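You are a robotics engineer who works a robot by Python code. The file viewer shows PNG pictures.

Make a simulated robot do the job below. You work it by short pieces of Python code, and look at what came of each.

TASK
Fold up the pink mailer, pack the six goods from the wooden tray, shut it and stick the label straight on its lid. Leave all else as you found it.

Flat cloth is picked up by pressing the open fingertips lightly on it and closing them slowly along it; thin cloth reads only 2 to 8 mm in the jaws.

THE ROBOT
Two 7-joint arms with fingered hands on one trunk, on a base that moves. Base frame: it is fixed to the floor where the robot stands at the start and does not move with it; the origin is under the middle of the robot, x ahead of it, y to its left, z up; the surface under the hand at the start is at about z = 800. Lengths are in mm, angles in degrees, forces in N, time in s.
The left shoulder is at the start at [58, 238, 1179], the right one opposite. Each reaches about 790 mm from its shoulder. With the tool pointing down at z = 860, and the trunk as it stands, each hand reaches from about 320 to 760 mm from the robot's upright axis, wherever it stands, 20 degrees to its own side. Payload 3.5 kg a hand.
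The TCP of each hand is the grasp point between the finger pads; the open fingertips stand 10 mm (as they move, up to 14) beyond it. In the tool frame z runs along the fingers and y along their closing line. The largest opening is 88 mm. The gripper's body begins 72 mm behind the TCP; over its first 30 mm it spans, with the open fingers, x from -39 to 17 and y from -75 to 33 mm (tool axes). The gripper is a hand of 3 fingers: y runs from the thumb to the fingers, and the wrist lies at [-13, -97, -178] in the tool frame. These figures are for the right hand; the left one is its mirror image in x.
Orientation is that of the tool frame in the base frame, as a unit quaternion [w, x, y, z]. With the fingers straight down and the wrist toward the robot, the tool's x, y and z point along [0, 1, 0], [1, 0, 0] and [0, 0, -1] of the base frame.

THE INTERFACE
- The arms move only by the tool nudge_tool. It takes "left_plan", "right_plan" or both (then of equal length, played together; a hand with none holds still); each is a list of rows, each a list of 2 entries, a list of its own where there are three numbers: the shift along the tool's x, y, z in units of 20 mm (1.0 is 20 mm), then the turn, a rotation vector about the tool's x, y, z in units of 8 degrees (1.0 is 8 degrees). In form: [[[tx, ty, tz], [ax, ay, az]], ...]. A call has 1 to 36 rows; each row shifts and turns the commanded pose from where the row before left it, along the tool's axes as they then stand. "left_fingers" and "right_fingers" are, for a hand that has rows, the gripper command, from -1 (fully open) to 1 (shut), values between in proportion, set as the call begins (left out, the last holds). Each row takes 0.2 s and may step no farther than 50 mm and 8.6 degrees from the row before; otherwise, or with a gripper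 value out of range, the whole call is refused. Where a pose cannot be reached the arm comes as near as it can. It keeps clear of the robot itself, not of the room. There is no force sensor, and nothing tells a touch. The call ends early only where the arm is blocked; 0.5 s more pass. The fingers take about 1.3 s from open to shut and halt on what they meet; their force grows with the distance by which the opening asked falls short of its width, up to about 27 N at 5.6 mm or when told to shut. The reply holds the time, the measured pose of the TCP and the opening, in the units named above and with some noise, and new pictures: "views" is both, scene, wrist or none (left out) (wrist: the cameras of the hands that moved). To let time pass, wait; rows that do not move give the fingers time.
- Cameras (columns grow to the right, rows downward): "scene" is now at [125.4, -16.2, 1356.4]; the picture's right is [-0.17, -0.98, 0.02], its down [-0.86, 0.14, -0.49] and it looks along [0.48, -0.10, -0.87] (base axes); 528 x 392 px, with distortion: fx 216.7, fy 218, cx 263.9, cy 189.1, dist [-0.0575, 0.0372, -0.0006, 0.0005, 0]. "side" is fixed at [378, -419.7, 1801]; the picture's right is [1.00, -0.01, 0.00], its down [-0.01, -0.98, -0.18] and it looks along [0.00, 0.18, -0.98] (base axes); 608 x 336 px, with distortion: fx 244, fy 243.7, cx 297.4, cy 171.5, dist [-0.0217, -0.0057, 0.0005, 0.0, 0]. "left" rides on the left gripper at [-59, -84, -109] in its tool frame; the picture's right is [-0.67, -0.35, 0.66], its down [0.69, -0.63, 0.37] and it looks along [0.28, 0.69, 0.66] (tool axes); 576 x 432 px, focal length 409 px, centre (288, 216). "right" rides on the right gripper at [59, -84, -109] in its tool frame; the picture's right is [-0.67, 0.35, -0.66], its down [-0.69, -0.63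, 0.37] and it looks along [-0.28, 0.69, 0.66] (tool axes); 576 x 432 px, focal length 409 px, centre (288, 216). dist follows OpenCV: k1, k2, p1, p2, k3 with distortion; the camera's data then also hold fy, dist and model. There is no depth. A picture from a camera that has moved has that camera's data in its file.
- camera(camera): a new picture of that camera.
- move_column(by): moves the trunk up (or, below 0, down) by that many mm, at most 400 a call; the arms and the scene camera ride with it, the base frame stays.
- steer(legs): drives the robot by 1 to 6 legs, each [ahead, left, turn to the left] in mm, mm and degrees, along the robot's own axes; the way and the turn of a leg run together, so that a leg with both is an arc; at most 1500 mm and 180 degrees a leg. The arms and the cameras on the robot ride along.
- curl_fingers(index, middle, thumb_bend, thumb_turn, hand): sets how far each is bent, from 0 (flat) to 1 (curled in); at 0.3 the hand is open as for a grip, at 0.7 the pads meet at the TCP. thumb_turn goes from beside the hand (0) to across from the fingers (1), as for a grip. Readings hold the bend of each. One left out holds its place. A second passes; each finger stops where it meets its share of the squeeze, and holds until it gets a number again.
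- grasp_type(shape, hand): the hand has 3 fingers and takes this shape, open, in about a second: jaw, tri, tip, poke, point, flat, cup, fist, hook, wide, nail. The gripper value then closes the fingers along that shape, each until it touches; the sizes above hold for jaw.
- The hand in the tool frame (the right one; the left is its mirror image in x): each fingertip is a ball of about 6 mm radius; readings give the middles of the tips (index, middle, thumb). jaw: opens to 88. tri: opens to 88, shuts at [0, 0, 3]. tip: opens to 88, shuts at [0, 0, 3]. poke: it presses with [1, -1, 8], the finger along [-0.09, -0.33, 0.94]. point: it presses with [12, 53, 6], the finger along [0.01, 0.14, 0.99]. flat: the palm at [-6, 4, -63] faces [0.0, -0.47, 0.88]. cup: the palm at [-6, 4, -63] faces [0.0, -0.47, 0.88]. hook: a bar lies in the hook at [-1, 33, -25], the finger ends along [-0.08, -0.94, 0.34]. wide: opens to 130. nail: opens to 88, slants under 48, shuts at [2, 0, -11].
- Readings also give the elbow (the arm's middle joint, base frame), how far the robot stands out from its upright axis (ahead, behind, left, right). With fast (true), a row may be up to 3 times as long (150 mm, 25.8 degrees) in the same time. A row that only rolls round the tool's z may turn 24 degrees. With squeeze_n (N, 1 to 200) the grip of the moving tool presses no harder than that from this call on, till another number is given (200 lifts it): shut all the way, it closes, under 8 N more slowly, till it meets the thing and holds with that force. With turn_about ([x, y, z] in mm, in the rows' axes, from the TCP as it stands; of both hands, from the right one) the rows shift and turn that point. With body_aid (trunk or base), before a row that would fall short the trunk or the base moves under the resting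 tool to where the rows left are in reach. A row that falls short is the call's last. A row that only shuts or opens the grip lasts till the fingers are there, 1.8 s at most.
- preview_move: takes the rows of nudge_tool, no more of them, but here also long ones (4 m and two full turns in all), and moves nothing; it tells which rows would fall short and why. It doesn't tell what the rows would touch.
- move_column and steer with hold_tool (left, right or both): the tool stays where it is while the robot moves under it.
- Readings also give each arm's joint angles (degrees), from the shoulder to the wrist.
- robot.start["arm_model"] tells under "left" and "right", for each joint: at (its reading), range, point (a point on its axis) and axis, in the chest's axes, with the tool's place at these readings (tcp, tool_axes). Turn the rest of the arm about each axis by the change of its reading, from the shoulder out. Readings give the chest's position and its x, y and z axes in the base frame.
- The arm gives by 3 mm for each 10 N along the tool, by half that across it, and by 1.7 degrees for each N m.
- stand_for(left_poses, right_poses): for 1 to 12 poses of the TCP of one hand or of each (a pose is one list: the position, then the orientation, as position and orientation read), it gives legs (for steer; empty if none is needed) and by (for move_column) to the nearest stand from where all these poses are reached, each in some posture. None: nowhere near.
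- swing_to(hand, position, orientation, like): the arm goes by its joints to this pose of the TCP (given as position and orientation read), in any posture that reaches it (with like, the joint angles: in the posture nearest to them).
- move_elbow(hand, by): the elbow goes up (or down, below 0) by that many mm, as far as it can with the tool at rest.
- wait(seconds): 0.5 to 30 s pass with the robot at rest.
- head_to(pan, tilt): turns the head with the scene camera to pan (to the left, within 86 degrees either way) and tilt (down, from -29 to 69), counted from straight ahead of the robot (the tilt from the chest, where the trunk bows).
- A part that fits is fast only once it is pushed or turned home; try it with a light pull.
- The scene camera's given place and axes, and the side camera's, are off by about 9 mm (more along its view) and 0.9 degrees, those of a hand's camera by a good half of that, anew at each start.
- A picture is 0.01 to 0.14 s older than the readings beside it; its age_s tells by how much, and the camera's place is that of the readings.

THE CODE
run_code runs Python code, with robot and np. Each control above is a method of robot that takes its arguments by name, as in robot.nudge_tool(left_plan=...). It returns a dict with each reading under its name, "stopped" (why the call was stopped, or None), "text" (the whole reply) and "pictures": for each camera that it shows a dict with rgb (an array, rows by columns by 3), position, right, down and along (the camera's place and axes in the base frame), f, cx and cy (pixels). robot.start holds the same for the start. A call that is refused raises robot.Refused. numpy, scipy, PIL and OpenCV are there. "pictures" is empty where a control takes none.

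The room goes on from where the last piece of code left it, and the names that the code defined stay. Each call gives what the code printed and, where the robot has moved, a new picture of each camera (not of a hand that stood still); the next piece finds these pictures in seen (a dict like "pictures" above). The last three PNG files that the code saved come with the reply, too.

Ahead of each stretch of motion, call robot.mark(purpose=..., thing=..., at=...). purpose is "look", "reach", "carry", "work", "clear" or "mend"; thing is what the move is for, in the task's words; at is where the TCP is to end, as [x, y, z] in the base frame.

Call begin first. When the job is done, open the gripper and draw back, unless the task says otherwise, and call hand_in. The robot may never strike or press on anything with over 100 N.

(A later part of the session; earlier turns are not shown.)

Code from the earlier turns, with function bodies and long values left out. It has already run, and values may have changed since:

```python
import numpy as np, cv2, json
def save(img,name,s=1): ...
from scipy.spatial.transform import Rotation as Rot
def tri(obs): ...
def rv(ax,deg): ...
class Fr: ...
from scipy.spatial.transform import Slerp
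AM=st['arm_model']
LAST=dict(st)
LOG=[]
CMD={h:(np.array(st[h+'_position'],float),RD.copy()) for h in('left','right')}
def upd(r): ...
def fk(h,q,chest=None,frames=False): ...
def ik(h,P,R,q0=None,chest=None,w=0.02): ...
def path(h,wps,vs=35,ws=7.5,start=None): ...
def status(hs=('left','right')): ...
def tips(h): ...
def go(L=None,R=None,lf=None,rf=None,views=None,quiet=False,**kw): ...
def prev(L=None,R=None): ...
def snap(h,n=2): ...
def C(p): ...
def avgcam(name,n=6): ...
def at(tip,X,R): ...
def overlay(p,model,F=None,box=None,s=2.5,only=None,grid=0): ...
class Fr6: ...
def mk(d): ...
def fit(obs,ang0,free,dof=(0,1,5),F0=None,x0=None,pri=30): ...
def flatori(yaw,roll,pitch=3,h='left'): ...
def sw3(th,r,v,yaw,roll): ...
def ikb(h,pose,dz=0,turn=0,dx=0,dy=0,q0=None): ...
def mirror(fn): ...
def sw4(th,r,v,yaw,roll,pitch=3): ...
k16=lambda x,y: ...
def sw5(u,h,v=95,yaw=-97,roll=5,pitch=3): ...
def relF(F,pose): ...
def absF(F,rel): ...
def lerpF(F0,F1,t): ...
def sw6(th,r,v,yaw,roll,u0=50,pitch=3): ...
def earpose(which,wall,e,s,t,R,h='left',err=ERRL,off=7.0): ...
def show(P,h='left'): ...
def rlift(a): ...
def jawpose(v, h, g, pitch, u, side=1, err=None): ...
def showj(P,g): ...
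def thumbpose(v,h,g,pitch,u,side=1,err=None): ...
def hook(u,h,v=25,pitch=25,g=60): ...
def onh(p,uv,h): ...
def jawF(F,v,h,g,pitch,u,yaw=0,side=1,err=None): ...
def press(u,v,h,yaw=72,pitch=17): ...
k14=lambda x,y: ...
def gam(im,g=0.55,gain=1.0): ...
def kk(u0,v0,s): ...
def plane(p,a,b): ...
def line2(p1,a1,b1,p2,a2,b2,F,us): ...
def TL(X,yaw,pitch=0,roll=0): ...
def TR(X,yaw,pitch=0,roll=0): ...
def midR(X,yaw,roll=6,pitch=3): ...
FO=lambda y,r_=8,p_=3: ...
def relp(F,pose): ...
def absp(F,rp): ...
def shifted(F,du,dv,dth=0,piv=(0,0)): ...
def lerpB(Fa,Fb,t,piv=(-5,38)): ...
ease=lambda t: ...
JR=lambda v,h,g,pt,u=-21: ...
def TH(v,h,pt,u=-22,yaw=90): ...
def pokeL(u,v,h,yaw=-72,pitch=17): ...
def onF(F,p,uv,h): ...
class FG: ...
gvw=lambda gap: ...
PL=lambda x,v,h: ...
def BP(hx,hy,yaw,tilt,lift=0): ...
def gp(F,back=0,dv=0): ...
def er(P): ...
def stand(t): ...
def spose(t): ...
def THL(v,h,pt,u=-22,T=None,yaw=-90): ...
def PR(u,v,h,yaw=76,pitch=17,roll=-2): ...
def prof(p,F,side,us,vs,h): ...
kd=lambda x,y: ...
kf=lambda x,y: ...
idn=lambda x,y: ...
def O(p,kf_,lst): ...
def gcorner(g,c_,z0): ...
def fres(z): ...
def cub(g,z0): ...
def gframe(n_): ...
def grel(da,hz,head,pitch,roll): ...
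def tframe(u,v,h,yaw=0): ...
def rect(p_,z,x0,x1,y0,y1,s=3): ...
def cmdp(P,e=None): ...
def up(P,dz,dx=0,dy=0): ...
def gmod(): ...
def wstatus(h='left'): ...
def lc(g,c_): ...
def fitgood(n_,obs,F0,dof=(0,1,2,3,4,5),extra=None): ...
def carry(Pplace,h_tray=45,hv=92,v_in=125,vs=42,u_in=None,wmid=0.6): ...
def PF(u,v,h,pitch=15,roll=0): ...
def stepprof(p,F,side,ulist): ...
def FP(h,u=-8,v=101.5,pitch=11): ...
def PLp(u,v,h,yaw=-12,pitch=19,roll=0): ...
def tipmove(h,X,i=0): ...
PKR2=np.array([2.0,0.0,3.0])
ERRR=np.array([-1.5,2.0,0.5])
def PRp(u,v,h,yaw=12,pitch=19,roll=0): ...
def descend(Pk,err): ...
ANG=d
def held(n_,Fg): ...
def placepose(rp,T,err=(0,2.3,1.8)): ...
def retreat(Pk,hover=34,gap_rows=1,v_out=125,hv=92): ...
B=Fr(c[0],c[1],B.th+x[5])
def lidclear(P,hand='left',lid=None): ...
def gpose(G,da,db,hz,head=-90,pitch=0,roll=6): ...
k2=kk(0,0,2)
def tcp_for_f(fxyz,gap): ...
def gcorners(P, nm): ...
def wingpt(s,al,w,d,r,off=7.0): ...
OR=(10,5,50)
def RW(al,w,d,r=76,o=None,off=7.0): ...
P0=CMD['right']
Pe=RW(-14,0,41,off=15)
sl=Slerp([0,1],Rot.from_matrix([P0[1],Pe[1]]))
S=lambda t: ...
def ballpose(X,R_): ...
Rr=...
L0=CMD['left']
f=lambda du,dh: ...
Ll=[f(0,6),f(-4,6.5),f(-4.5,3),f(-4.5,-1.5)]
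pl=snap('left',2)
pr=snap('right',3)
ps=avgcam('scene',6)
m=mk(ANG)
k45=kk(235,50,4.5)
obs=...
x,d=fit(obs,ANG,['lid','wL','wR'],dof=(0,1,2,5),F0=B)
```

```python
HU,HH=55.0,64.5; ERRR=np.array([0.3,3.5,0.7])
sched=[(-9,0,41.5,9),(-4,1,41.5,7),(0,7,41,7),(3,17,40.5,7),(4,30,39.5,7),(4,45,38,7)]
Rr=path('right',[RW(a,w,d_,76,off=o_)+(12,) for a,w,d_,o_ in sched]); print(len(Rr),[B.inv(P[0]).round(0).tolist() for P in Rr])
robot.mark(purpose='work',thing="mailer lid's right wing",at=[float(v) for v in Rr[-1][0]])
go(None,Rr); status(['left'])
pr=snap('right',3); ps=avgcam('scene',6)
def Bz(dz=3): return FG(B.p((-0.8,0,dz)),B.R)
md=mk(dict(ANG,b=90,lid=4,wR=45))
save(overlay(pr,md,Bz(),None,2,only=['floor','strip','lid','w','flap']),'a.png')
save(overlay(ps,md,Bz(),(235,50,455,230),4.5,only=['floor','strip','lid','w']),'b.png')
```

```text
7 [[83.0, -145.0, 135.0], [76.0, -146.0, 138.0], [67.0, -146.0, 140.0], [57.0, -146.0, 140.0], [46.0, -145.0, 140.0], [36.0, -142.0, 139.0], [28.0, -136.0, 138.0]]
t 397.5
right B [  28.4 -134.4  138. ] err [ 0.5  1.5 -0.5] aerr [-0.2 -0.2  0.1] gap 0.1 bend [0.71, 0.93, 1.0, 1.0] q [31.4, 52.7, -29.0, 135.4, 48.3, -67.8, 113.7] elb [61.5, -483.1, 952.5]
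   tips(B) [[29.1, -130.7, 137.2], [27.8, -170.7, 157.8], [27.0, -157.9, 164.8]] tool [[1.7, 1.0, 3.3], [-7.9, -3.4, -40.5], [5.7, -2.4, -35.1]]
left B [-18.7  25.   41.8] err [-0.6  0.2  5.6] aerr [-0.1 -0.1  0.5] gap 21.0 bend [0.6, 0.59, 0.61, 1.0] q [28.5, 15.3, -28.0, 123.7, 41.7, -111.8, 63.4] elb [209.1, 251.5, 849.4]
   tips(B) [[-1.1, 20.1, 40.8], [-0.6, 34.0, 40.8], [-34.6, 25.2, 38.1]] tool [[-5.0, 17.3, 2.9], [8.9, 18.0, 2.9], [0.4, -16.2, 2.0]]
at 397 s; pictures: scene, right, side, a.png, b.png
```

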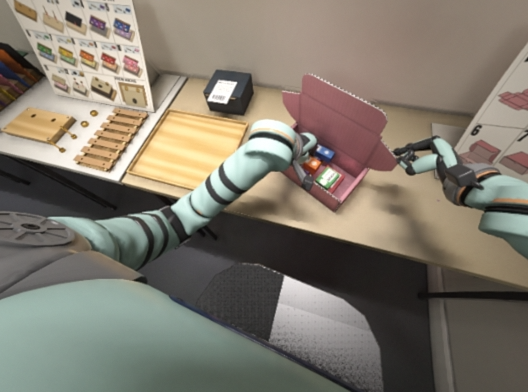

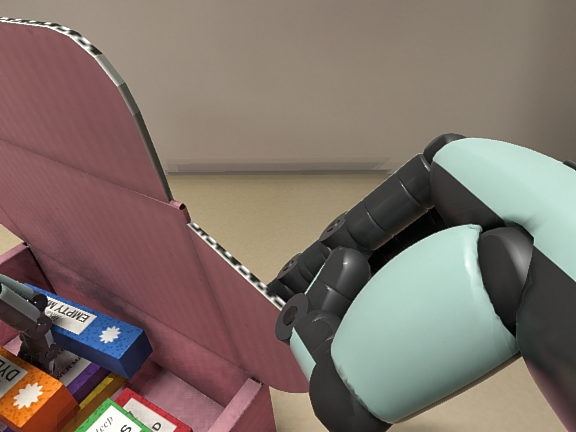

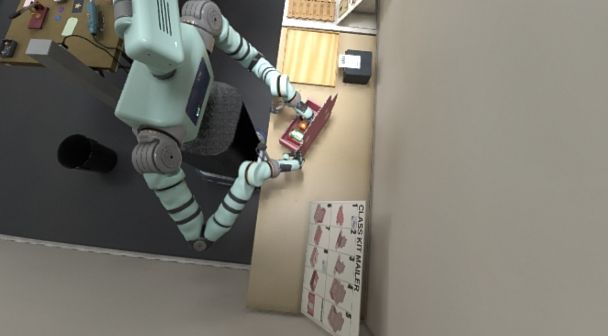

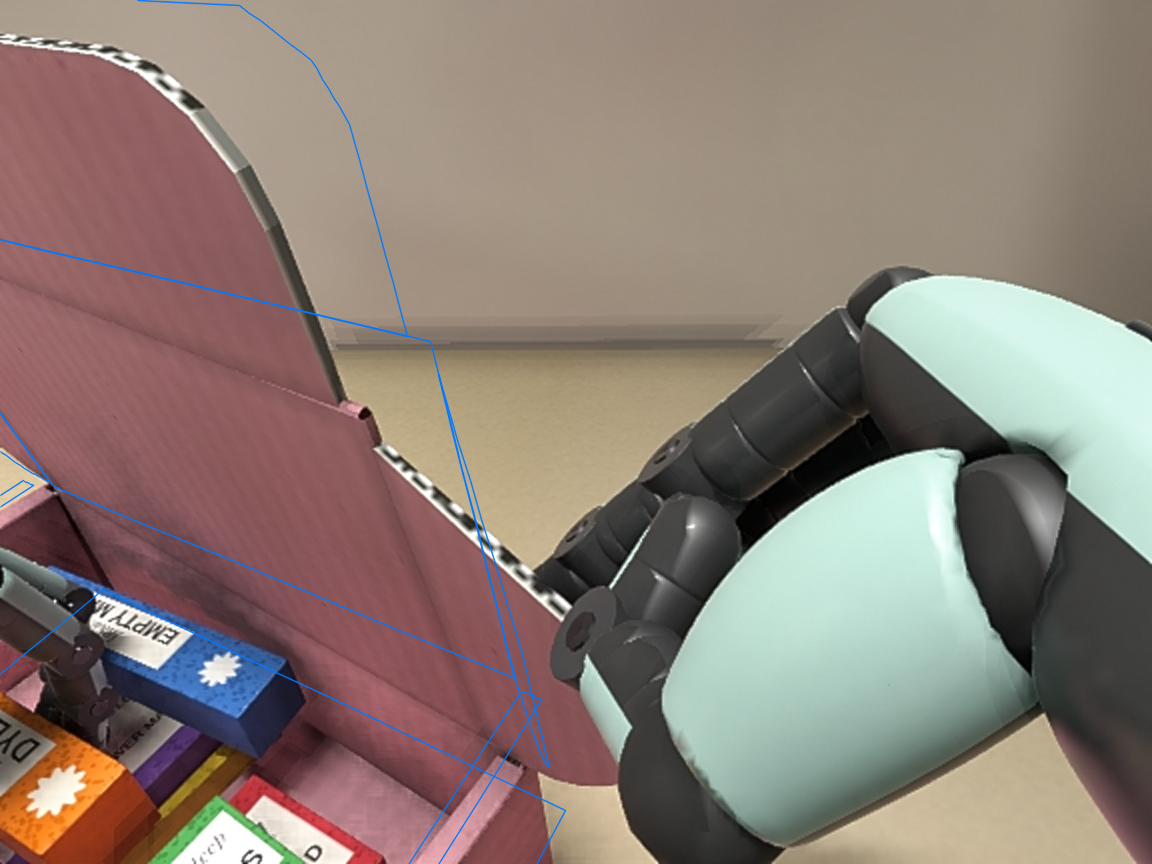

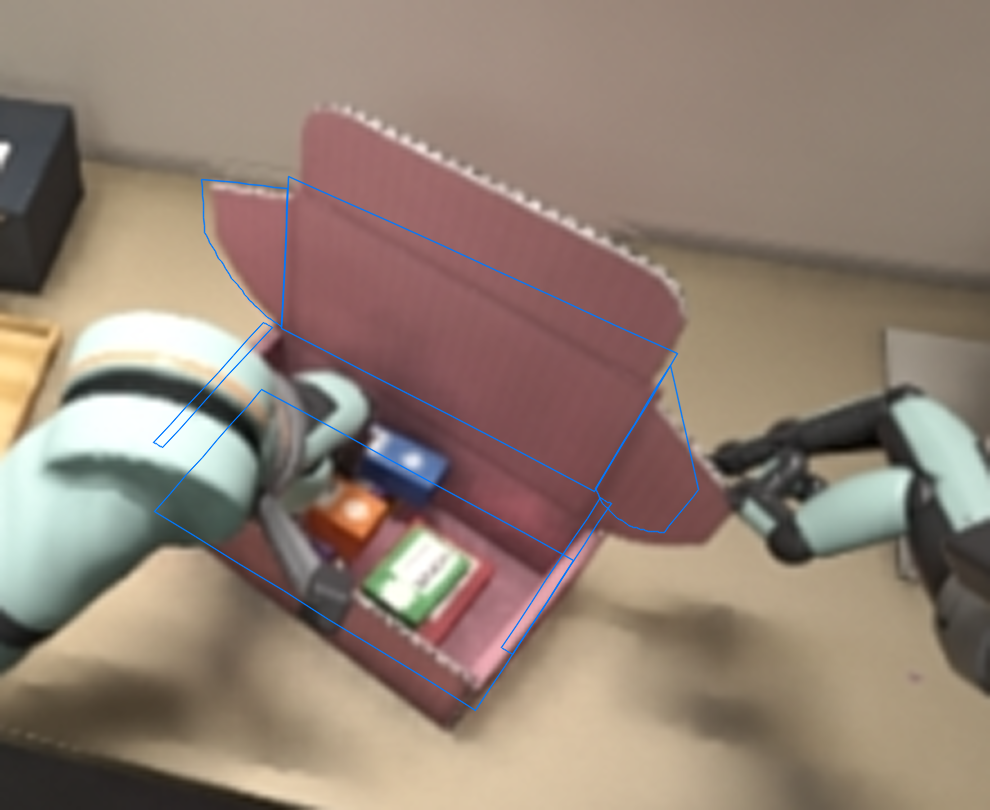

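```python
obs=[(pr,k2(*uv),n,i) for n,i,uv in [('lid',2,(365,413)),('wR',7,(375,447)),('flap',7,(343,403)),('outerR',1,(531,771)),('back',1,(53,484))]]
obs+=[(ps,k45(*uv),n,i) for n,i,uv in [('lid',2,(662,385)),('wR',6,(733,510)),('wR',5,(707,541)),('wL',6,(212,186)),('floor',2,(452,730)),('outerR',2,(478,692))]]
x,d=fit(obs,dict(ANG,b=90,f=90,lid=5,wR=10,wL=0),['lid','wL','wR','flap'],dof=(0,1,2,5),F0=B)
Fn=Fr6(B,x); md=mk(d)
print('ball in box',Fn.inv(B.p((29.1,-130.7,137.2))).round(1), md['wR'].round(0).tolist())
save(overlay(pr,md,Fn,None,2,only=['floor','strip','lid','w','flap']),'a.png')
save(overlay(ps,md,Fn,(235,50,455,230),4.5,only=['floor','strip','lid','w','flap']),'b.png')
pl=snap('left',2); save(overlay(pl,md,Fn,None,1.5,only=['floor','strip','front','back']),'c.png')
```

```text
pose [-10.4  -0.8   4.3   0.    0.   -5.5] {'lid': 6.2, 'wL': 4.5, 'wR': 11.9, 'flap': -1.7} res [0.2 0.8 0.4 3.4 0.9 2.5 2.3 2.5 1.6 1.2 2.6]
ball in box [  51.6 -125.5  132.9] [[56.0, -97.0, 63.0], [54.0, -107.0, 65.0], [50.0, -118.0, 72.0], [47.0, -130.0, 83.0], [43.0, -140.0, 95.0], [40.0, -147.0, 108.0], [36.0, -147.0, 144.0], [45.0, -97.0, 162.0]]
at 397 s; pictures: a.png, b.png, c.png
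```

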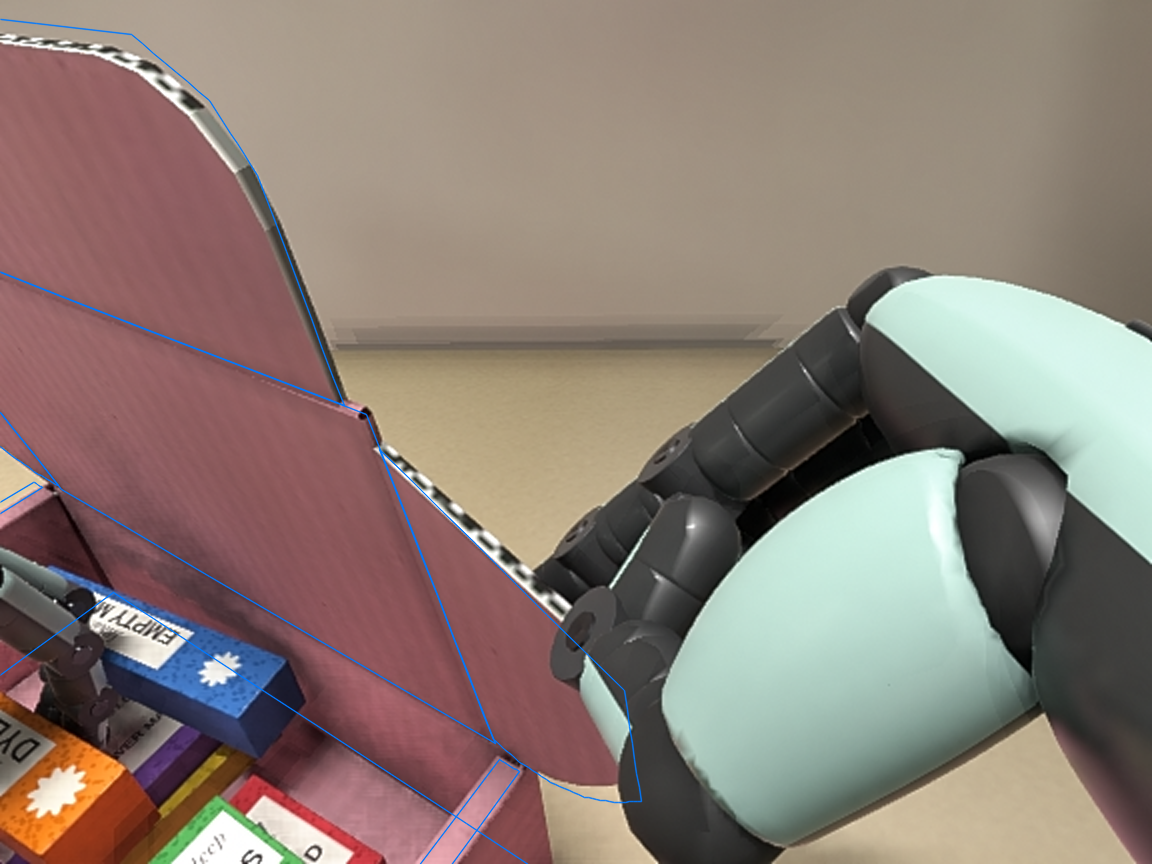

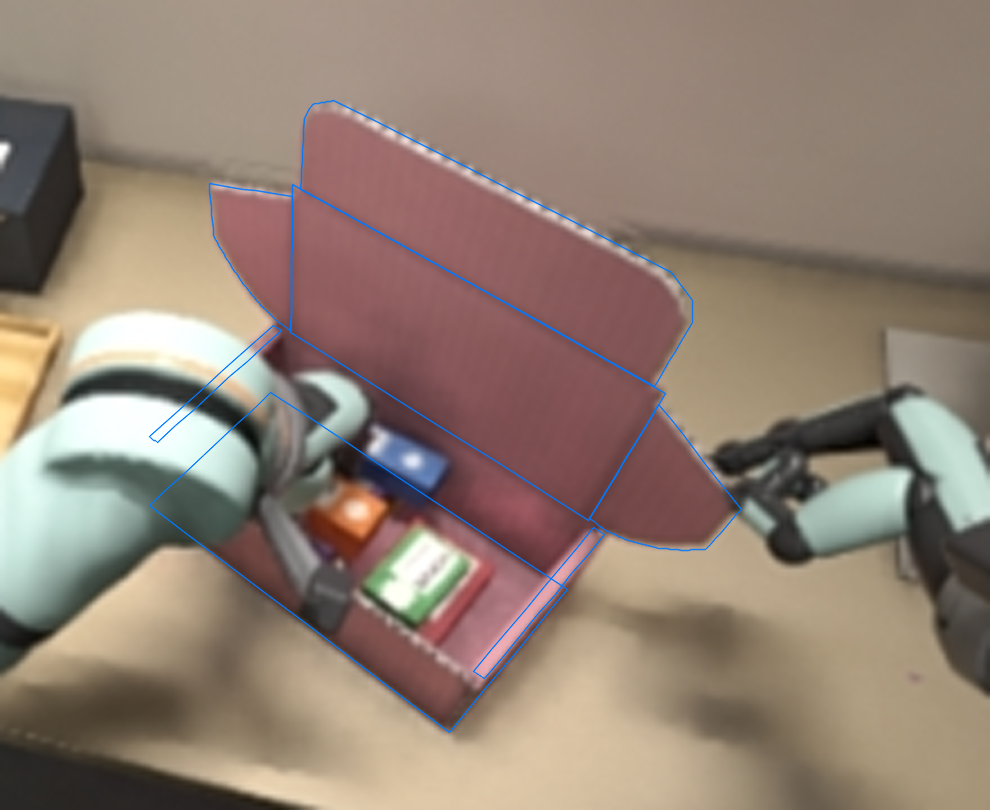

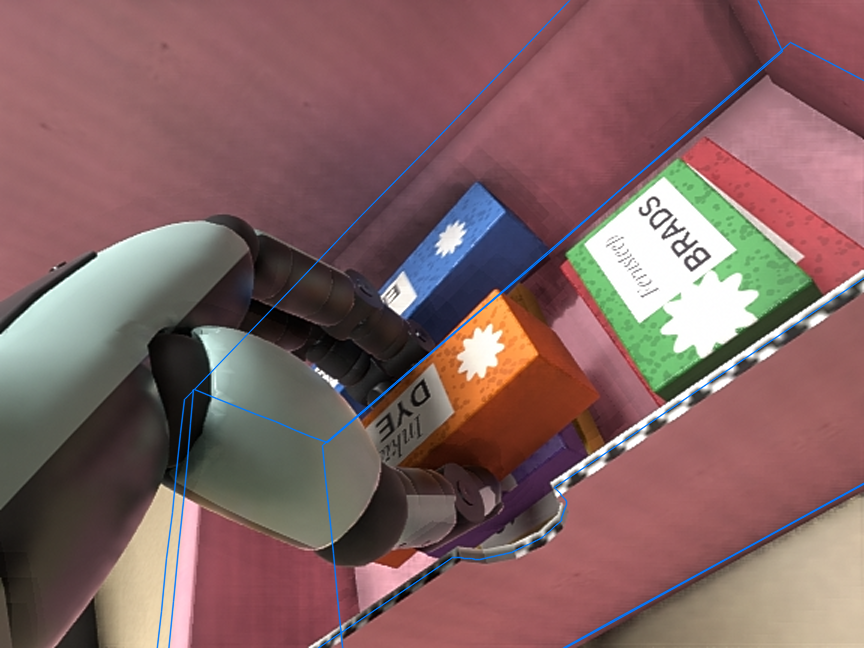

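```python
c=Fn.p((0,0,0)); B=Fr(c[0],c[1],B.th+x[5]); F_now=Fr6(B,np.zeros(6)); ANG.update(d); HU,HH=56.0,65.5
print(c,B.th); status()
L0=CMD['left']; f=lambda du,dh:(L0[0]+B.R@np.array([du,0,dh]),L0[1])
ERRR=np.array([0.5,1.8,0]); OR=(15.5,5,50)
robot.mark(purpose='mend',thing='mailer, steadied on its goods',at=[float(v) for v in f(-5,-4.5)[0]])
go([f(-3,1),f(-5,-1),f(-5,-4.5)],[RW(5,9,30,74,off=9),RW(5,9,38,76,off=9.5),RW(5,9,42,76,off=8)])
pl=snap('left',2); save(pl['rgb'],'c.png',1.5)
```

```text
[421.90246007 -47.07219873 804.26172753] -33.31038491618429
left B [-10.7  24.9  41.8] err [-0.6  0.2  5.6] aerr [-0.1 -0.1  0.5] gap 21.0 bend [0.6, 0.59, 0.61, 1.0] q [28.5, 15.3, -28.0, 123.7, 41.7, -111.8, 63.4] elb [209.1, 251.5, 849.4]
   tips(B) [[7.2, 21.7, 40.8], [6.4, 35.6, 40.8], [-26.6, 23.6, 38.1]] tool [[-5.0, 17.3, 2.9], [8.9, 18.0, 2.9], [0.4, -16.2, 2.0]]
right B [  51.3 -129.3  138. ] err [ 0.4  1.5 -0.5] aerr [-0.2 -0.2  0.1] gap 0.1 bend [0.71, 0.93, 1.0, 1.0] q [31.4, 52.7, -29.0, 135.4, 48.3, -67.8, 113.7] elb [61.5, -483.1, 952.5]
   tips(B) [[51.6, -125.5, 137.2], [54.2, -165.5, 157.8], [52.1, -152.8, 164.8]] tool [[1.7, 1.0, 3.3], [-7.9, -3.4, -40.5], [5.7, -2.4, -35.1]]
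t 398.4
left B [-17.1  24.2  38.7] err [-2.  -0.5  7. ] aerr [ 0.  -0.4  0.4] gap 22.3 bend [0.59, 0.59, 0.6, 1.0] q [27.5, 15.7, -28.3, 124.5, 41.0, -111.1, 63.3] elb [203.0, 252.3, 848.0]
   tips(B) [[1.8, 20.8, 36.8], [0.4, 34.3, 36.5], [-31.6, 22.0, 35.2]] tool [[-5.3, 18.1, 4.0], [8.3, 18.1, 4.3], [-0.6, -15.0, 1.8]]
right B [  51.4 -143.2  142. ] err [0.5 1.8 0.3] aerr [-0.3 -0.3  0. ] gap 0.1 bend [0.71, 0.93, 1.0, 1.0] q [29.5, 55.6, -27.0, 136.7, 49.8, -65.8, 112.9] elb [48.1, -491.1, 962.6]
   tips(B) [[51.0, -140.6, 143.0], [54.2, -179.4, 161.9], [52.2, -166.7, 168.8]] tool [[2.5, 0.2, 1.4], [-7.9, -3.4, -40.5], [5.7, -2.4, -35.1]]
at 398 s; pictures: scene, right, left, side, c.png
```

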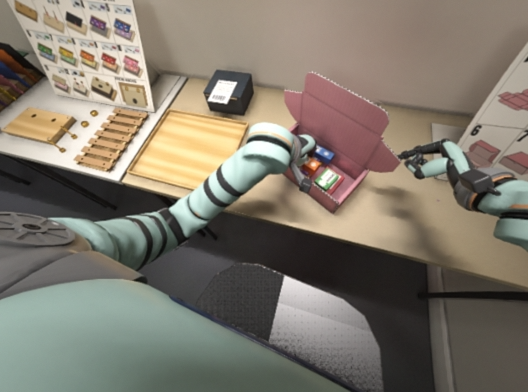

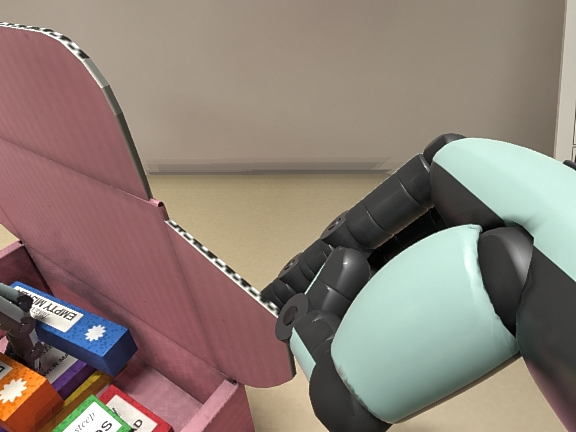

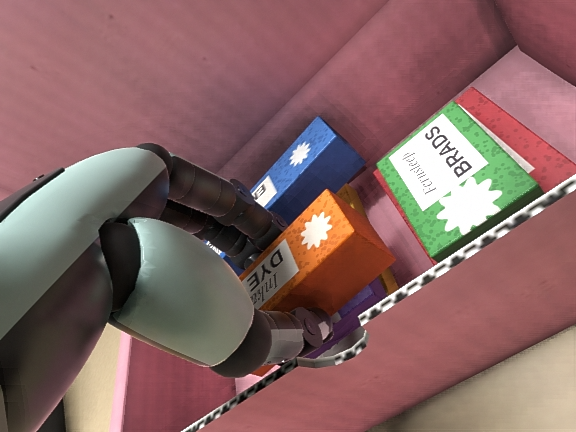

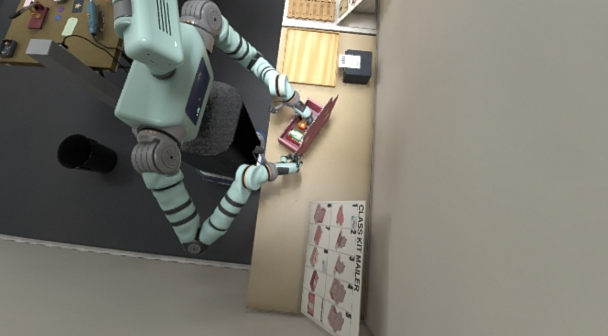

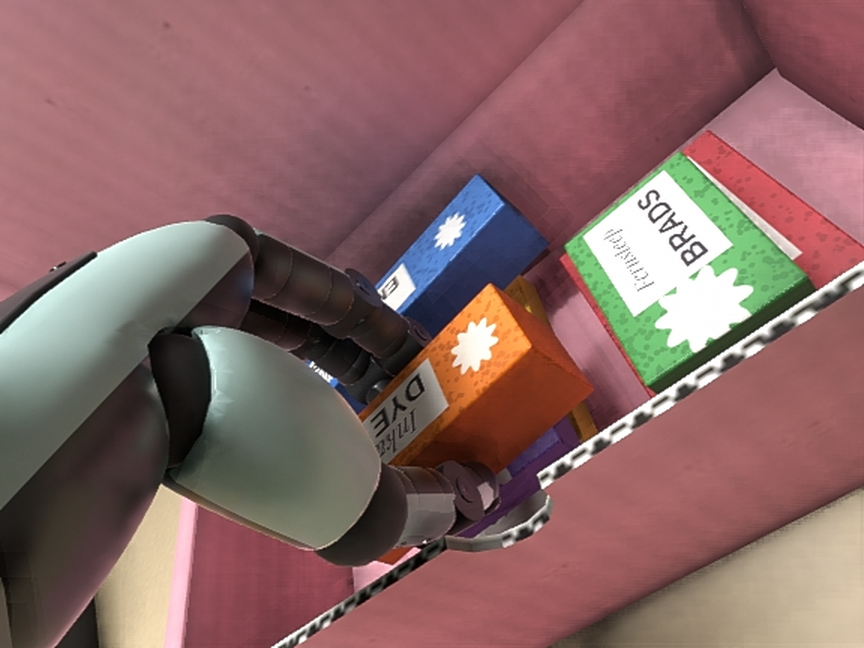

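```python
pr=snap('right',3); ps=avgcam('scene',6)
md=mk(ANG); Fz=FG(B.p((0,0,4.3)),B.R)
save(overlay(pr,md,Fz,None,2,only=['floor','strip','lid','w','flap']),'a.png')
save(overlay(ps,md,Fz,(235,50,455,230),4.5,only=['floor','strip','lid','w','flap']),'b.png')
```

```text
at 398 s; pictures: a.png, b.png
```

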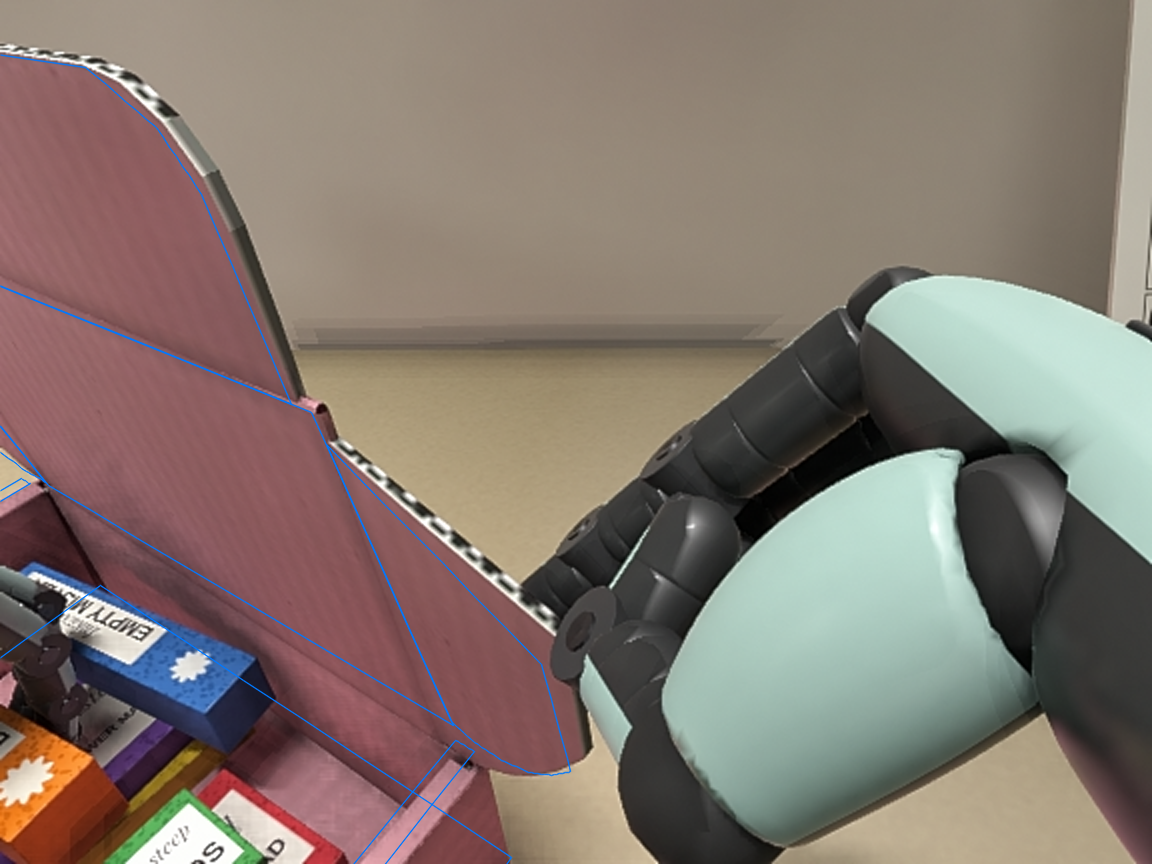

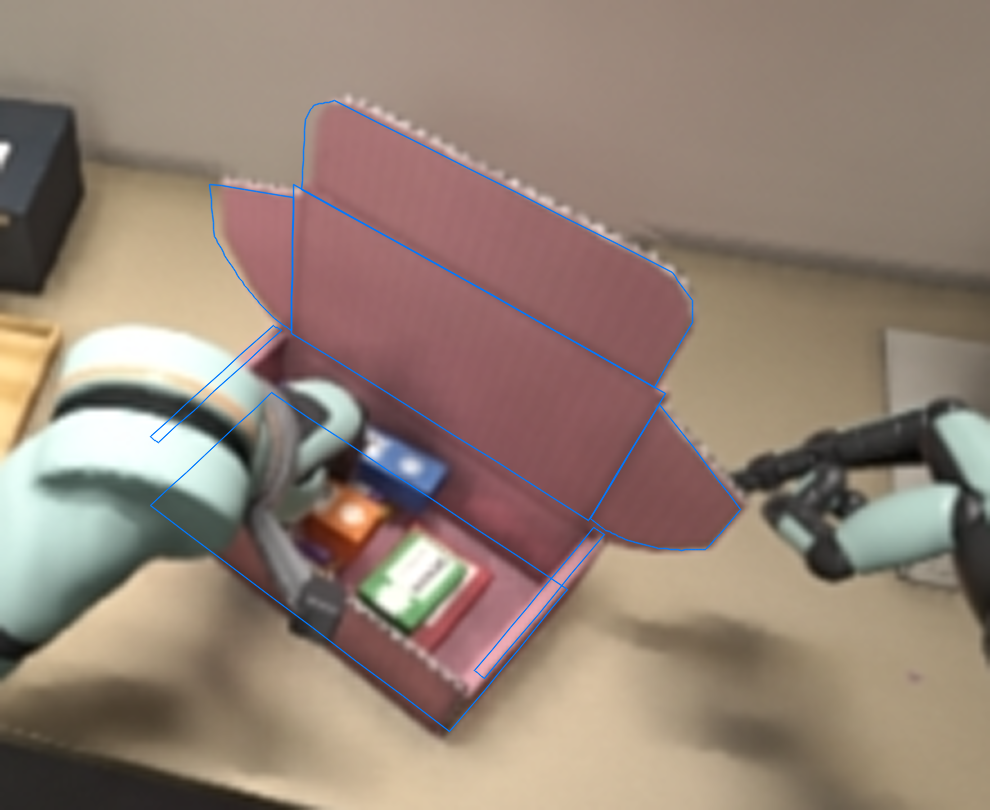

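```python
obs=[(pr,k2(*uv),n,i) for n,i,uv in [('lid',2,(322,407)),('wR',7,(333,442)),('wR',5,(586,748)),('flap',7,(300,397)),('outerR',1,(484,775)),('back',1,(42,483))]]
obs+=[(ps,k45(*uv),n,i) for n,i,uv in [('lid',2,(668,390)),('wR',6,(745,508)),('wL',6,(222,181)),('floor',2,(445,738)),('outerR',2,(470,698))]]
x,d=fit(obs,ANG,['lid','wL','wR','flap'],dof=(0,1,2,5),F0=B)
Fn=Fr6(B,x); c=Fn.p((0,0,0)); B=Fr(c[0],c[1],B.th+x[5]); ANG.update(d); DZ=x[2]; HH=61.5+DZ
print(B.inv(tips('right')[0]) if False else '', HH); status(['right'])
```

```text
pose [-2.8 -0.5  3.9  0.   0.  -1.1] {'lid': 3.1, 'wL': 2.6, 'wR': 6.1, 'flap': -5.2} res [0.5 0.3 3.6 0.9 4.4 1.  0.9 2.2 1.5 0.9 2.5]
 65.37889716886393
right B [  57.  -141.7  142. ] err [0.5 1.8 0.3] aerr [-0.3 -0.3  0. ] gap 0.1 bend [0.71, 0.93, 1.0, 1.0] q [29.5, 55.6, -27.0, 136.7, 49.8, -65.8, 112.9] elb [48.1, -491.1, 962.6]
   tips(B) [[56.5, -139.0, 143.0], [60.5, -177.8, 161.9], [58.2, -165.1, 168.8]] tool [[2.5, 0.2, 1.4], [-7.9, -3.4, -40.5], [5.7, -2.4, -35.1]]
at 398 s; pictures: none, as the robot has not moved
```

```python
OR=(16.5,5,50)
sched=[(4,6,42),(6,9,42),(9,15,41.3),(10.5,25,40),(11,36,38.5),(11,47,37)]
Rr=path('right',[RW(a,w,d_,77)+(12,) for a,w,d_ in sched]); print(len(Rr),[B.inv(P[0]).round(0).tolist() for P in Rr])
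robot.mark(purpose='work',thing="mailer lid's right wing",at=[float(v) for v in Rr[-1][0]])
go([up(CMD['left'],-3.2)],Rr,squeeze_n=22)
pr=snap('right',3); ps=avgcam('scene',6)
md=mk(dict(ANG,lid=11,wR=47,flap=0)); Fz=FG(B.p((0,0,DZ)),B.R)
save(overlay(pr,md,Fz,None,2,only=['floor','strip','lid','w','flap']),'a.png')
save(overlay(ps,md,Fz,(235,50,455,230),4.5,only=['floor','strip','lid','w','flap']),'b.png')
```

```text
6 [[53.0, -145.0, 143.0], [49.0, -145.0, 142.0], [40.0, -144.0, 141.0], [32.0, -142.0, 140.0], [25.0, -138.0, 138.0], [20.0, -133.0, 137.0]]
t 400.1
left B [-13.3  24.6  37. ] err [-0.6 -0.3  8.5] aerr [-0.1 -0.4  0.3] gap 22.1 bend [0.6, 0.6, 0.6, 1.0] q [27.5, 15.8, -28.4, 124.3, 40.6, -110.4, 63.1] elb [202.1, 255.3, 847.6]
   tips(B) [[4.1, 21.2, 36.1], [4.2, 35.2, 36.1], [-27.6, 23.3, 34.3]] tool [[-5.5, 16.6, 2.8], [8.4, 18.4, 2.9], [0.4, -14.6, 1.1]]
right B [  20.4 -129.3  135.8] err [ 0.7  3.4 -1.3] aerr [-0.3 -0.3  0.1] gap 0.1 bend [0.73, 0.93, 1.0, 1.0] q [28.1, 50.6, -30.3, 141.6, 44.7, -73.4, 117.8] elb [47.8, -476.5, 939.4]
   tips(B) [[17.5, -127.6, 135.8], [23.9, -165.4, 155.7], [21.6, -152.7, 162.6]] tool [[1.6, -2.4, 1.6], [-7.9, -3.4, -40.5], [5.7, -2.4, -35.1]]
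at 400 s; pictures: scene, right, side, a.png, b.png
```

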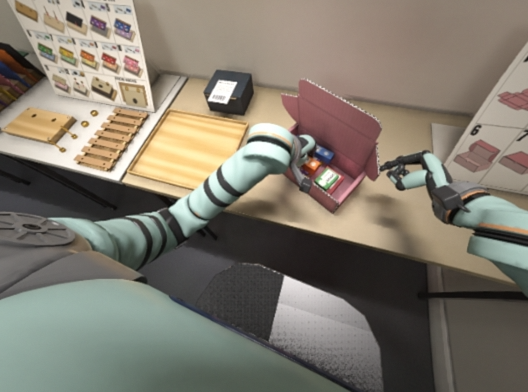

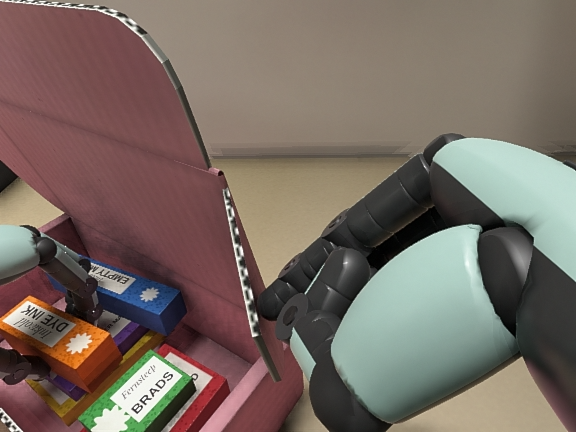

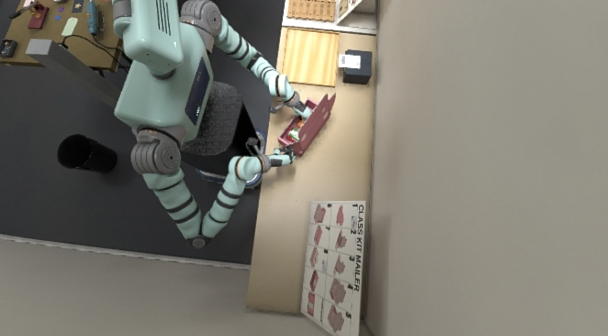

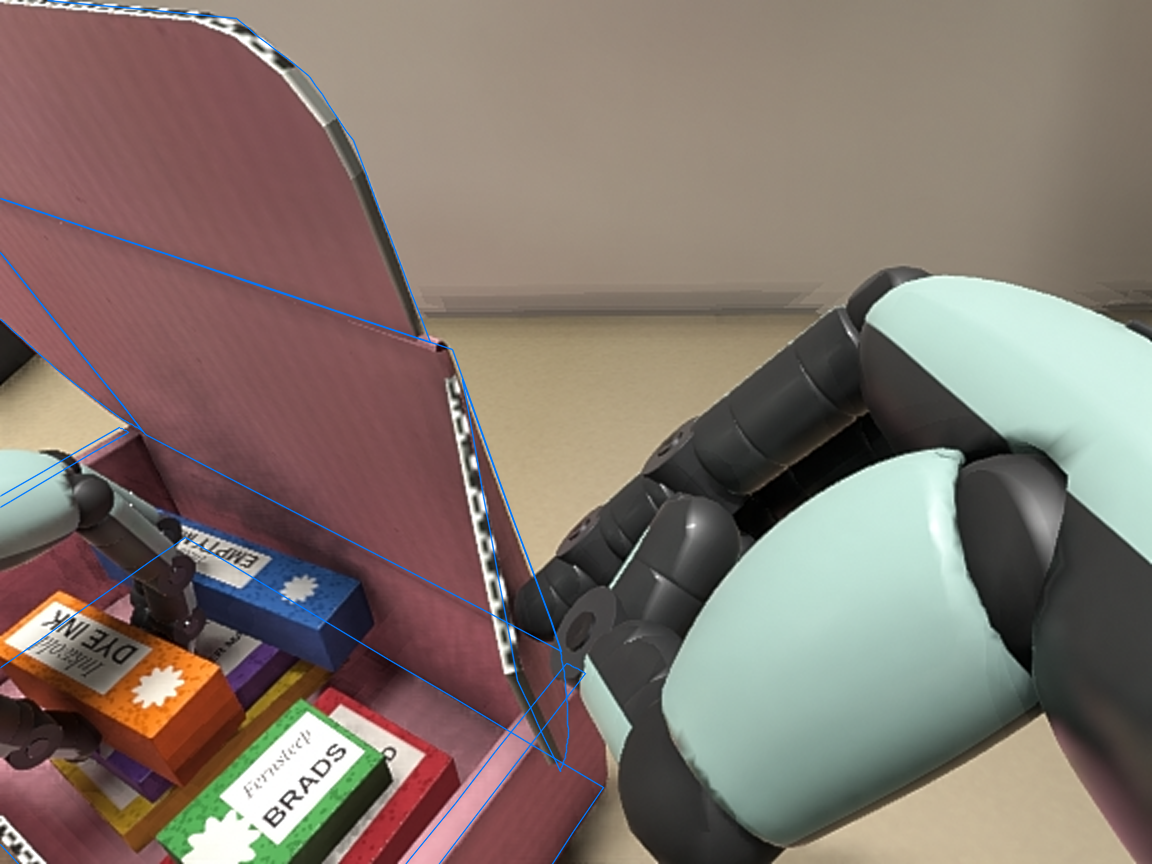

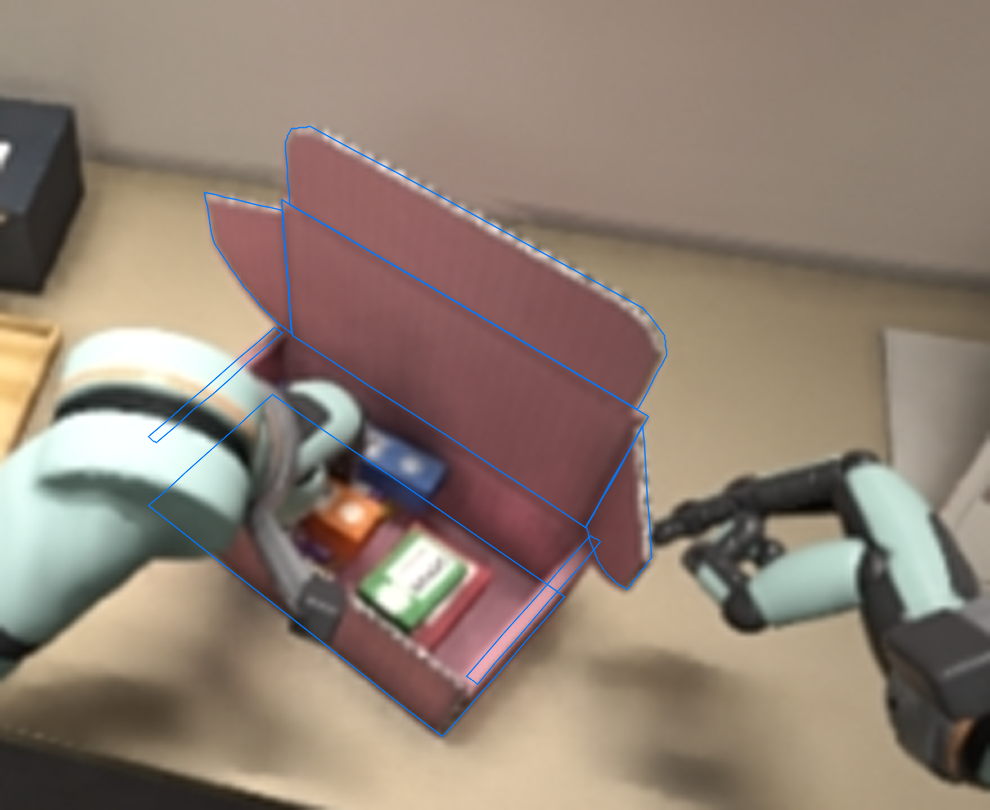

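```python
print({k:v for k,v in robot.start.items() if 'chest' in k}); print({k:v for k,v in LAST.items() if k not in('text','pictures') and 'joint' not in k})
print(AM['right']['point'][:2],AM['left']['point'][:2])
seenc={}
for L_ in LOG: seenc[tuple(np.round(np.array(L_['chest position'])/15)*15)]=(L_['time'],L_['chest position'],L_['chest axes'][2])
for v in seenc.values(): print(v)
```

```text
{'chest position': [4.5, -1.2, 1176.5], 'chest axes': [[0.9938, 0.0002, -0.1107], [0.0, 1.0, 0.0016], [0.1107, -0.0016, 0.9938]]}
{'stopped': None, 'time': 400.1, 'left_position': [422.2, -18.1, 837.0], 'left_orientation': [0.048, 0.853, 0.518, 0.028], 'left_finger_gap': 22.1, 'left_shape': 'jaw', 'left_bend': [0.6, 0.6, 0.6, 1.0], 'left_fingertips': [[-5.5, 16.6, 2.8], [8.4, 18.4, 2.9], [0.4, -14.6, 1.1]], 'left_elbow': [202.1, 255.3, 847.6], 'right_position': [363.0, -164.1, 935.8], 'right_orientation': [-0.214, 0.743, 0.52, 0.363], 'right_finger_gap': 0.1, 'right_shape': 'poke', 'right_bend': [0.73, 0.93, 1.0, 1.0], 'right_fingertips': [[1.6, -2.4, 1.6], [-7.9, -3.4, -40.5], [5.7, -2.4, -35.1]], 'right_elbow': [47.8, -476.5, 939.4], 'trunk travel left (down, up)': [-203.0, 251.0], 'robot x, y, heading': [-40.4, 7.1, -11.7], 'stands out': [506.0, 242.0, 362.0, 526.0], 'chest position': [-17.9, -1.1, 1125.7], 'chest axes': [[0.9654, -0.2006, -0.1669], [0.2036, 0.9791, 0.0011], [0.1632, -0.035, 0.986]], 'head pan, tilt': [22.0, 54.1], 'arm_model': {'left': {'at': [50.26, -11.66, 1.59, 108.11, 41.81, -147.32, 65.84], 'range': [[-66.0, 170.0], [-23.0, 147.0], [-147.0, 147.0], [2.0, 144.0], [-164.0, 164.0], [-164.0, 164.0], [-172.0, 172.0]], 'point': [[37.1, 174.8, 0.7], [52.4, 240.1, 7.5], [113.4, 213.3, -53.5], [274.4, 145.0, -174.7], [335.9, 126.1, -103.5], [414.7, 107.0, 73.2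], [452.5, 106.9, 33.2]], 'axis': [[0.0005, -0.9558, -0.294], [0.6375, -0.2262, 0.7365], [-0.6751, 0.2966, 0.6755], [-0.3534, -0.9337, 0.0567], [-0.4056, 0.0983, -0.9088], [-0.9176, -0.3547, -0.1792], [-0.6875, 0.0015, 0.7262]], 'slides': [False, False, False, False, False, False, False], 'tcp': [530.9, 94.0, -92.7], 'tool_axes': [[0.0001, 1.0, -0.002], [0.9937, 0.0001, 0.112], [0.112, -0.002, -0.9937]]}, 'right': {'at': [10.89, 81.39, -20.68, 127.16, 61.94, -67.34, 72.37], 'range': [[-66.0, 170.0], [-23.0, 147.0], [-147.0, 147.0], [2.0, 144.0], [-164.0, 164.0], [-164.0, 164.0], [-172.0, 172.0]], 'point': [[37.0, -171.2, 1.2], [40.8, -238.5, 1.7], [48.2, -327.6, -11.0], [93.9, -532.5, -45.6], [179.7, -491.1, -56.7], [321.7, -358.7, -66.9], [359.5, -358.8, -106.9]], 'axis': [[-0.0009, -0.9549, 0.297], [-0.9816, -0.056, -0.1828], [0.0824, -0.9866, -0.1405], [0.1853, -0.1234, 0.9749], [0.7305, 0.6808, -0.0527], [0.9431, -0.2614, 0.2054], [0.6878, -0.0025, -0.7259]], 'slides': [False, False, False, False, False, False, False], 'tcp': [438.0, -346.6, -232.8], 'tool_axes': [[-0.0002, 1.0, -0.0036], [0.9937, 0.0006, 0.1124], [0.1124, -0.0035, -0.9937]]}}, 'left hand out of reach, approached as far as the arm can': 'row 16 (row 16: the arm is stretched; short by 5.0 mm and 0.0 degrees)'}
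[[37.0, -171.2, 1.2], [40.8, -238.5, 1.7]] [[37.1, 174.8, 0.7], [52.4, 240.1, 7.5]]
(79.4, [3.1, -0.1, 1178.4], [0.1079, 0.0, 0.9942])
(81.5, [6.9, -0.1, 1177.0], [0.1116, 0.0002, 0.9938])
(400.1, [-17.9, -1.1, 1125.7], [0.1632, -0.035, 0.986])
at 400 s; pictures: none, as the robot has not moved
```

```python
def chest_for(by,base=None):
    bx,by_,th=LAST['robot x, y, heading'] if base is None else base
    tilt=max(0,9.6-by*0.064); off=22.5-min(by,150)*0.35
    Rz=rv([0,0,1],th); return np.array([bx,by_,1125.7+by])+Rz@np.array([off,-3,0]),Rz@rv([0,1,0],tilt)
def ikc(h,P,q0,ch):
    sv=LAST['chest axes']; LAST['chest axes']=ch[1].T.tolist()
    try:
        q,e1,e2=ik(h,P[0],P[1],q0,chest=ch[0]); el=fk(h,q,ch[0],True)[2][3]
    finally: LAST['chest axes']=sv
    return q,e1,e2,el
TR_=[RW(11,47,37,77),RW(8,95,34,77,o=(8,22,50)),RW(0,145,34,77,o=(5,35,45)),PRp(-10,-45,42,35,19,0),PRp(64,-20,45,75,20,0)]
TL_=[PLp(*wingpt(1,5,0,42,77),-15,5,-50),PLp(*wingpt(1,10,95,34,77),-8,22,-50),PLp(*wingpt(1,0,145,34,77),-5,35,-45),PLp(50,20,160,-70,25,0),PLp(-68,0,155,-70,25,-10),PLp(-58,0,72,-70,25,45)]
for by in (0,50,100,150):
    ch=chest_for(by); print('by',by)
    for h,TT in(('right',TR_),('left',TL_)):
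        q=np.array(LAST[h+'_joint angles'])
        for P in TT:
            q,e1,e2,el=ikc(h,P,q,ch); print('  ',h,q.round(0),round(e1),round(e2),el.round(0))
```

```text
by 0
   right [ 24.  45. -25. 141.  47. -75. 112.] 0 0 [  36. -455.  914.]
   right [ -0. -10. -26. 141.   1. -76.  76.] 0 0 [ -41. -171.  827.]
   right [  4. -13. -35. 130. -32. -70.  90.] 0 0 [ -21. -158.  830.]
   right [ 15.  -3. -37. 123.   4. -93.  51.] 0 0 [  27. -217.  824.]
   right [ 34.  15. -22. 106.  59. -75.   8.] 0 0 [ 115. -319.  863.]
   left [  51.   22.    9.   74.  114. -115.   38.] 0 0 [314. 257. 934.]
   left [  29.    7.   17.  110.   92. -101.   41.] 0 0 [202. 230. 846.]
   left [ 23.  -7.  14. 119.  68. -86.  31.] 0 0 [154. 170. 834.]
   left [  53.   10.    3.   87.  117. -124.   -8.] 0 0 [306. 192. 924.]
   left [  38.   20.   -3.  113.  129. -120.   11.] 0 0 [260. 266. 884.]
   left [  10.   -5.    4.  127.   97. -112.  -64.] 0 0 [ 93. 194. 820.]
by 50
   right [ 21.  48. -35. 133.  36. -60. 111.] 0 0 [  13. -462.  976.]
   right [ 13.  24. -42. 133.  -2. -80. 123.] 0 0 [  -6. -352.  895.]
   right [ 17.  13. -47. 122. -21. -90. 128.] 0 0 [  25. -294.  883.]
   right [ 33.  22. -58. 115.  15. -94.  90.] 0 0 [  97. -341.  924.]
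   right [ 67.  44. -82.  97.  31. -25.  59.] 0 0 [ 189. -424. 1083.]
   left [  49.   17.   13.   63.  106. -113.   26.] 0 0 [297. 239. 984.]
   left [ 25.   2.  19. 101.  89. -98.  29.] 0 0 [176. 213. 895.]
   left [ 19. -12.  17. 110.  69. -81.  16.] 0 0 [126. 154. 888.]
   left [  48.    6.    6.   79.  111. -123.  -19.] 0 0 [277. 181. 967.]
   left [  31.   15.   -3.  105.  124. -122.    1.] 0 0 [223. 257. 921.]
   left [   6.   -7.    5.  116.   94. -107.  -77.] 0 0 [ 68. 192. 873.]
by 100
   right [ 18.  45. -40. 123.  29. -49. 106.] 0 0 [  -8. -447. 1015.]
   right [  6.  21. -40. 123. -11. -65. 120.] 0 0 [ -44. -331.  939.]
   right [  9.   9. -44. 112. -32. -75. 127.] 0 0 [ -16. -272.  928.]
   right [ 27.  19. -58. 105.   5. -80.  86.] 0 0 [  65. -327.  965.]
   right [ 64.  37. -90.  85.  14. -15.  71.] 0 0 [ 183. -396. 1122.]
   left [  50.   15.   17.   46.   99. -108.   10.] 0 0 [ 290.  227. 1051.]
   left [ 23.  -1.  21.  90.  86. -94.  16.] 0 0 [159. 204. 949.]
   left [ 17. -14.  21.  99.  70. -76.   2.] 0 0 [110. 148. 944.]
   left [  46.    2.   10.   67.  103. -121.  -32.] 0 0 [ 255.  169. 1020.]
   left [  27.   10.   -2.   96.  119. -123.   -9.] 0 0 [192. 242. 964.]
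   left [   4.   -9.    7.  105.   92. -103.  -90.] 0 0 [ 54. 187. 926.]
by 150
   right [ 15.  42. -44. 112.  23. -39. 102.] 0 0 [ -22. -429. 1055.]
   right [  0.  16. -38. 111. -19. -51. 116.] 0 0 [ -71. -303.  983.]
   right [  3.   4. -40. 100. -43. -60. 129.] 0 0 [ -44. -243.  977.]
   right [ 22.  16. -58.  92.  -3. -67.  83.] 0 0 [  41. -306. 1009.]
   right [ 57.  29. -90.  69.  -2.  -5.  79.] 0 0 [ 167. -361. 1141.]
   left [ 59.  16.  26.  11.  85. -94. -17.] 5 1 [ 307.  222. 1161.]
   left [ 52.  16.  25.   5. 105. -88. -34.] 47 14 [ 290.  233. 1129.]
   left [ 49.  10.  21.   5. 124. -78. -56.] 66 18 [ 274.  212. 1107.]
   left [  45.    9.   -6.   51.  108. -102.  -51.] 0 0 [ 259.  201. 1089.]
   left [  25.   18.  -14.   85.  117. -105.  -28.] 0 0 [ 189.  278. 1028.]
   left [   3.    3.   -4.   91.   95.  -83. -103.] 0 0 [ 62. 244. 977.]
at 400 s; pictures: none, as the robot has not moved
```

```python
robot.mark(purpose='reach',thing="mailer lid's right wing",at=[float(v) for v in CMD['right'][0]])
r=upd(robot.move_column(by=70,hold_tool='both')); print(r['stopped']); print(r['text'][:600]); LOG.append(dict(LAST))
status(); print(LAST['chest position'],LAST['chest axes'])
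pr=snap('right',3); ps=avgcam('scene',6); print(ps['position'])
save(overlay(pr,md,Fz,None,2,only=['floor','strip','lid','w','flap']),'a.png')
save(overlay(ps,md,Fz,(235,40,435,210),5,only=['floor','strip','lid','w','flap']),'b.png')
```

```text
None
time: 401.9
left_position: [422.1, -18.3, 836.6]
left_orientation: [0.048, 0.852, 0.521, 0.028]
left_finger_gap: 22.0
left_shape: jaw
left_bend: [0.6, 0.59, 0.6, 1.0]
left_fingertips: [[-5.5, 16.6, 2.8], [8.4, 18.4, 2.9], [0.4, -14.6, 1.1]]
left_joint angles: [22.9, 20.4, -36.0, 111.1, 30.6, -88.0, 59.5]
left_elbow: [182.2, 286.7, 926.1]
right_position: [362.0, -164.8, 936.6]
right_orientation: [-0.214, 0.743, 0.52, 0.363]
right_finger_gap: 0.1
right_shape: poke
right_bend: [0.74, 0.93, 1.0, 1.0]
right_fingertips: [[2.8, -4.9, 0.0], [-7.9, -3.4, -40.5], [5.7, -2.4, -35.1]]
right_joint angles: 
left B [-13.3  24.4  36.6] err [-0.5 -0.6  8.1] aerr [-0.1 -0.4  0.6] gap 22.0 bend [0.6, 0.59, 0.6, 1.0] q [22.9, 20.4, -36.0, 111.1, 30.6, -88.0, 59.5] elb [182.2, 286.7, 926.1]
   tips(B) [[4.1, 21.1, 35.7], [4.1, 35.1, 35.7], [-27.6, 23.0, 33.9]] tool [[-5.5, 16.6, 2.8], [8.4, 18.4, 2.9], [0.4, -14.6, 1.1]]
right B [  19.9 -130.4  136.6] err [ 0.2  2.2 -0.5] aerr [-0.3 -0.3  0.1] gap 0.1 bend [0.74, 0.93, 1.0, 1.0] q [20.1, 47.0, -37.5, 129.2, 32.1, -56.6, 109.2] elb [8.3, -455.1, 989.5]
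   tips(B) [[14.6, -129.8, 138.4], [23.4, -166.6, 156.5], [21.2, -153.8, 163.4]] tool [[2.8, -4.9, 0.0], [-7.9, -3.4, -40.5], [5.7, -2.4, -35.1]]
[-43.2, 5.0, 1197.7] [[0.9753, -0.2027, -0.0881], [0.2036, 0.9791, 0.0009], [0.0861, -0.0188, 0.9961]]
[  72.4   10.7 1380.2]
at 402 s; pictures: scene, side, a.png, b.png
```

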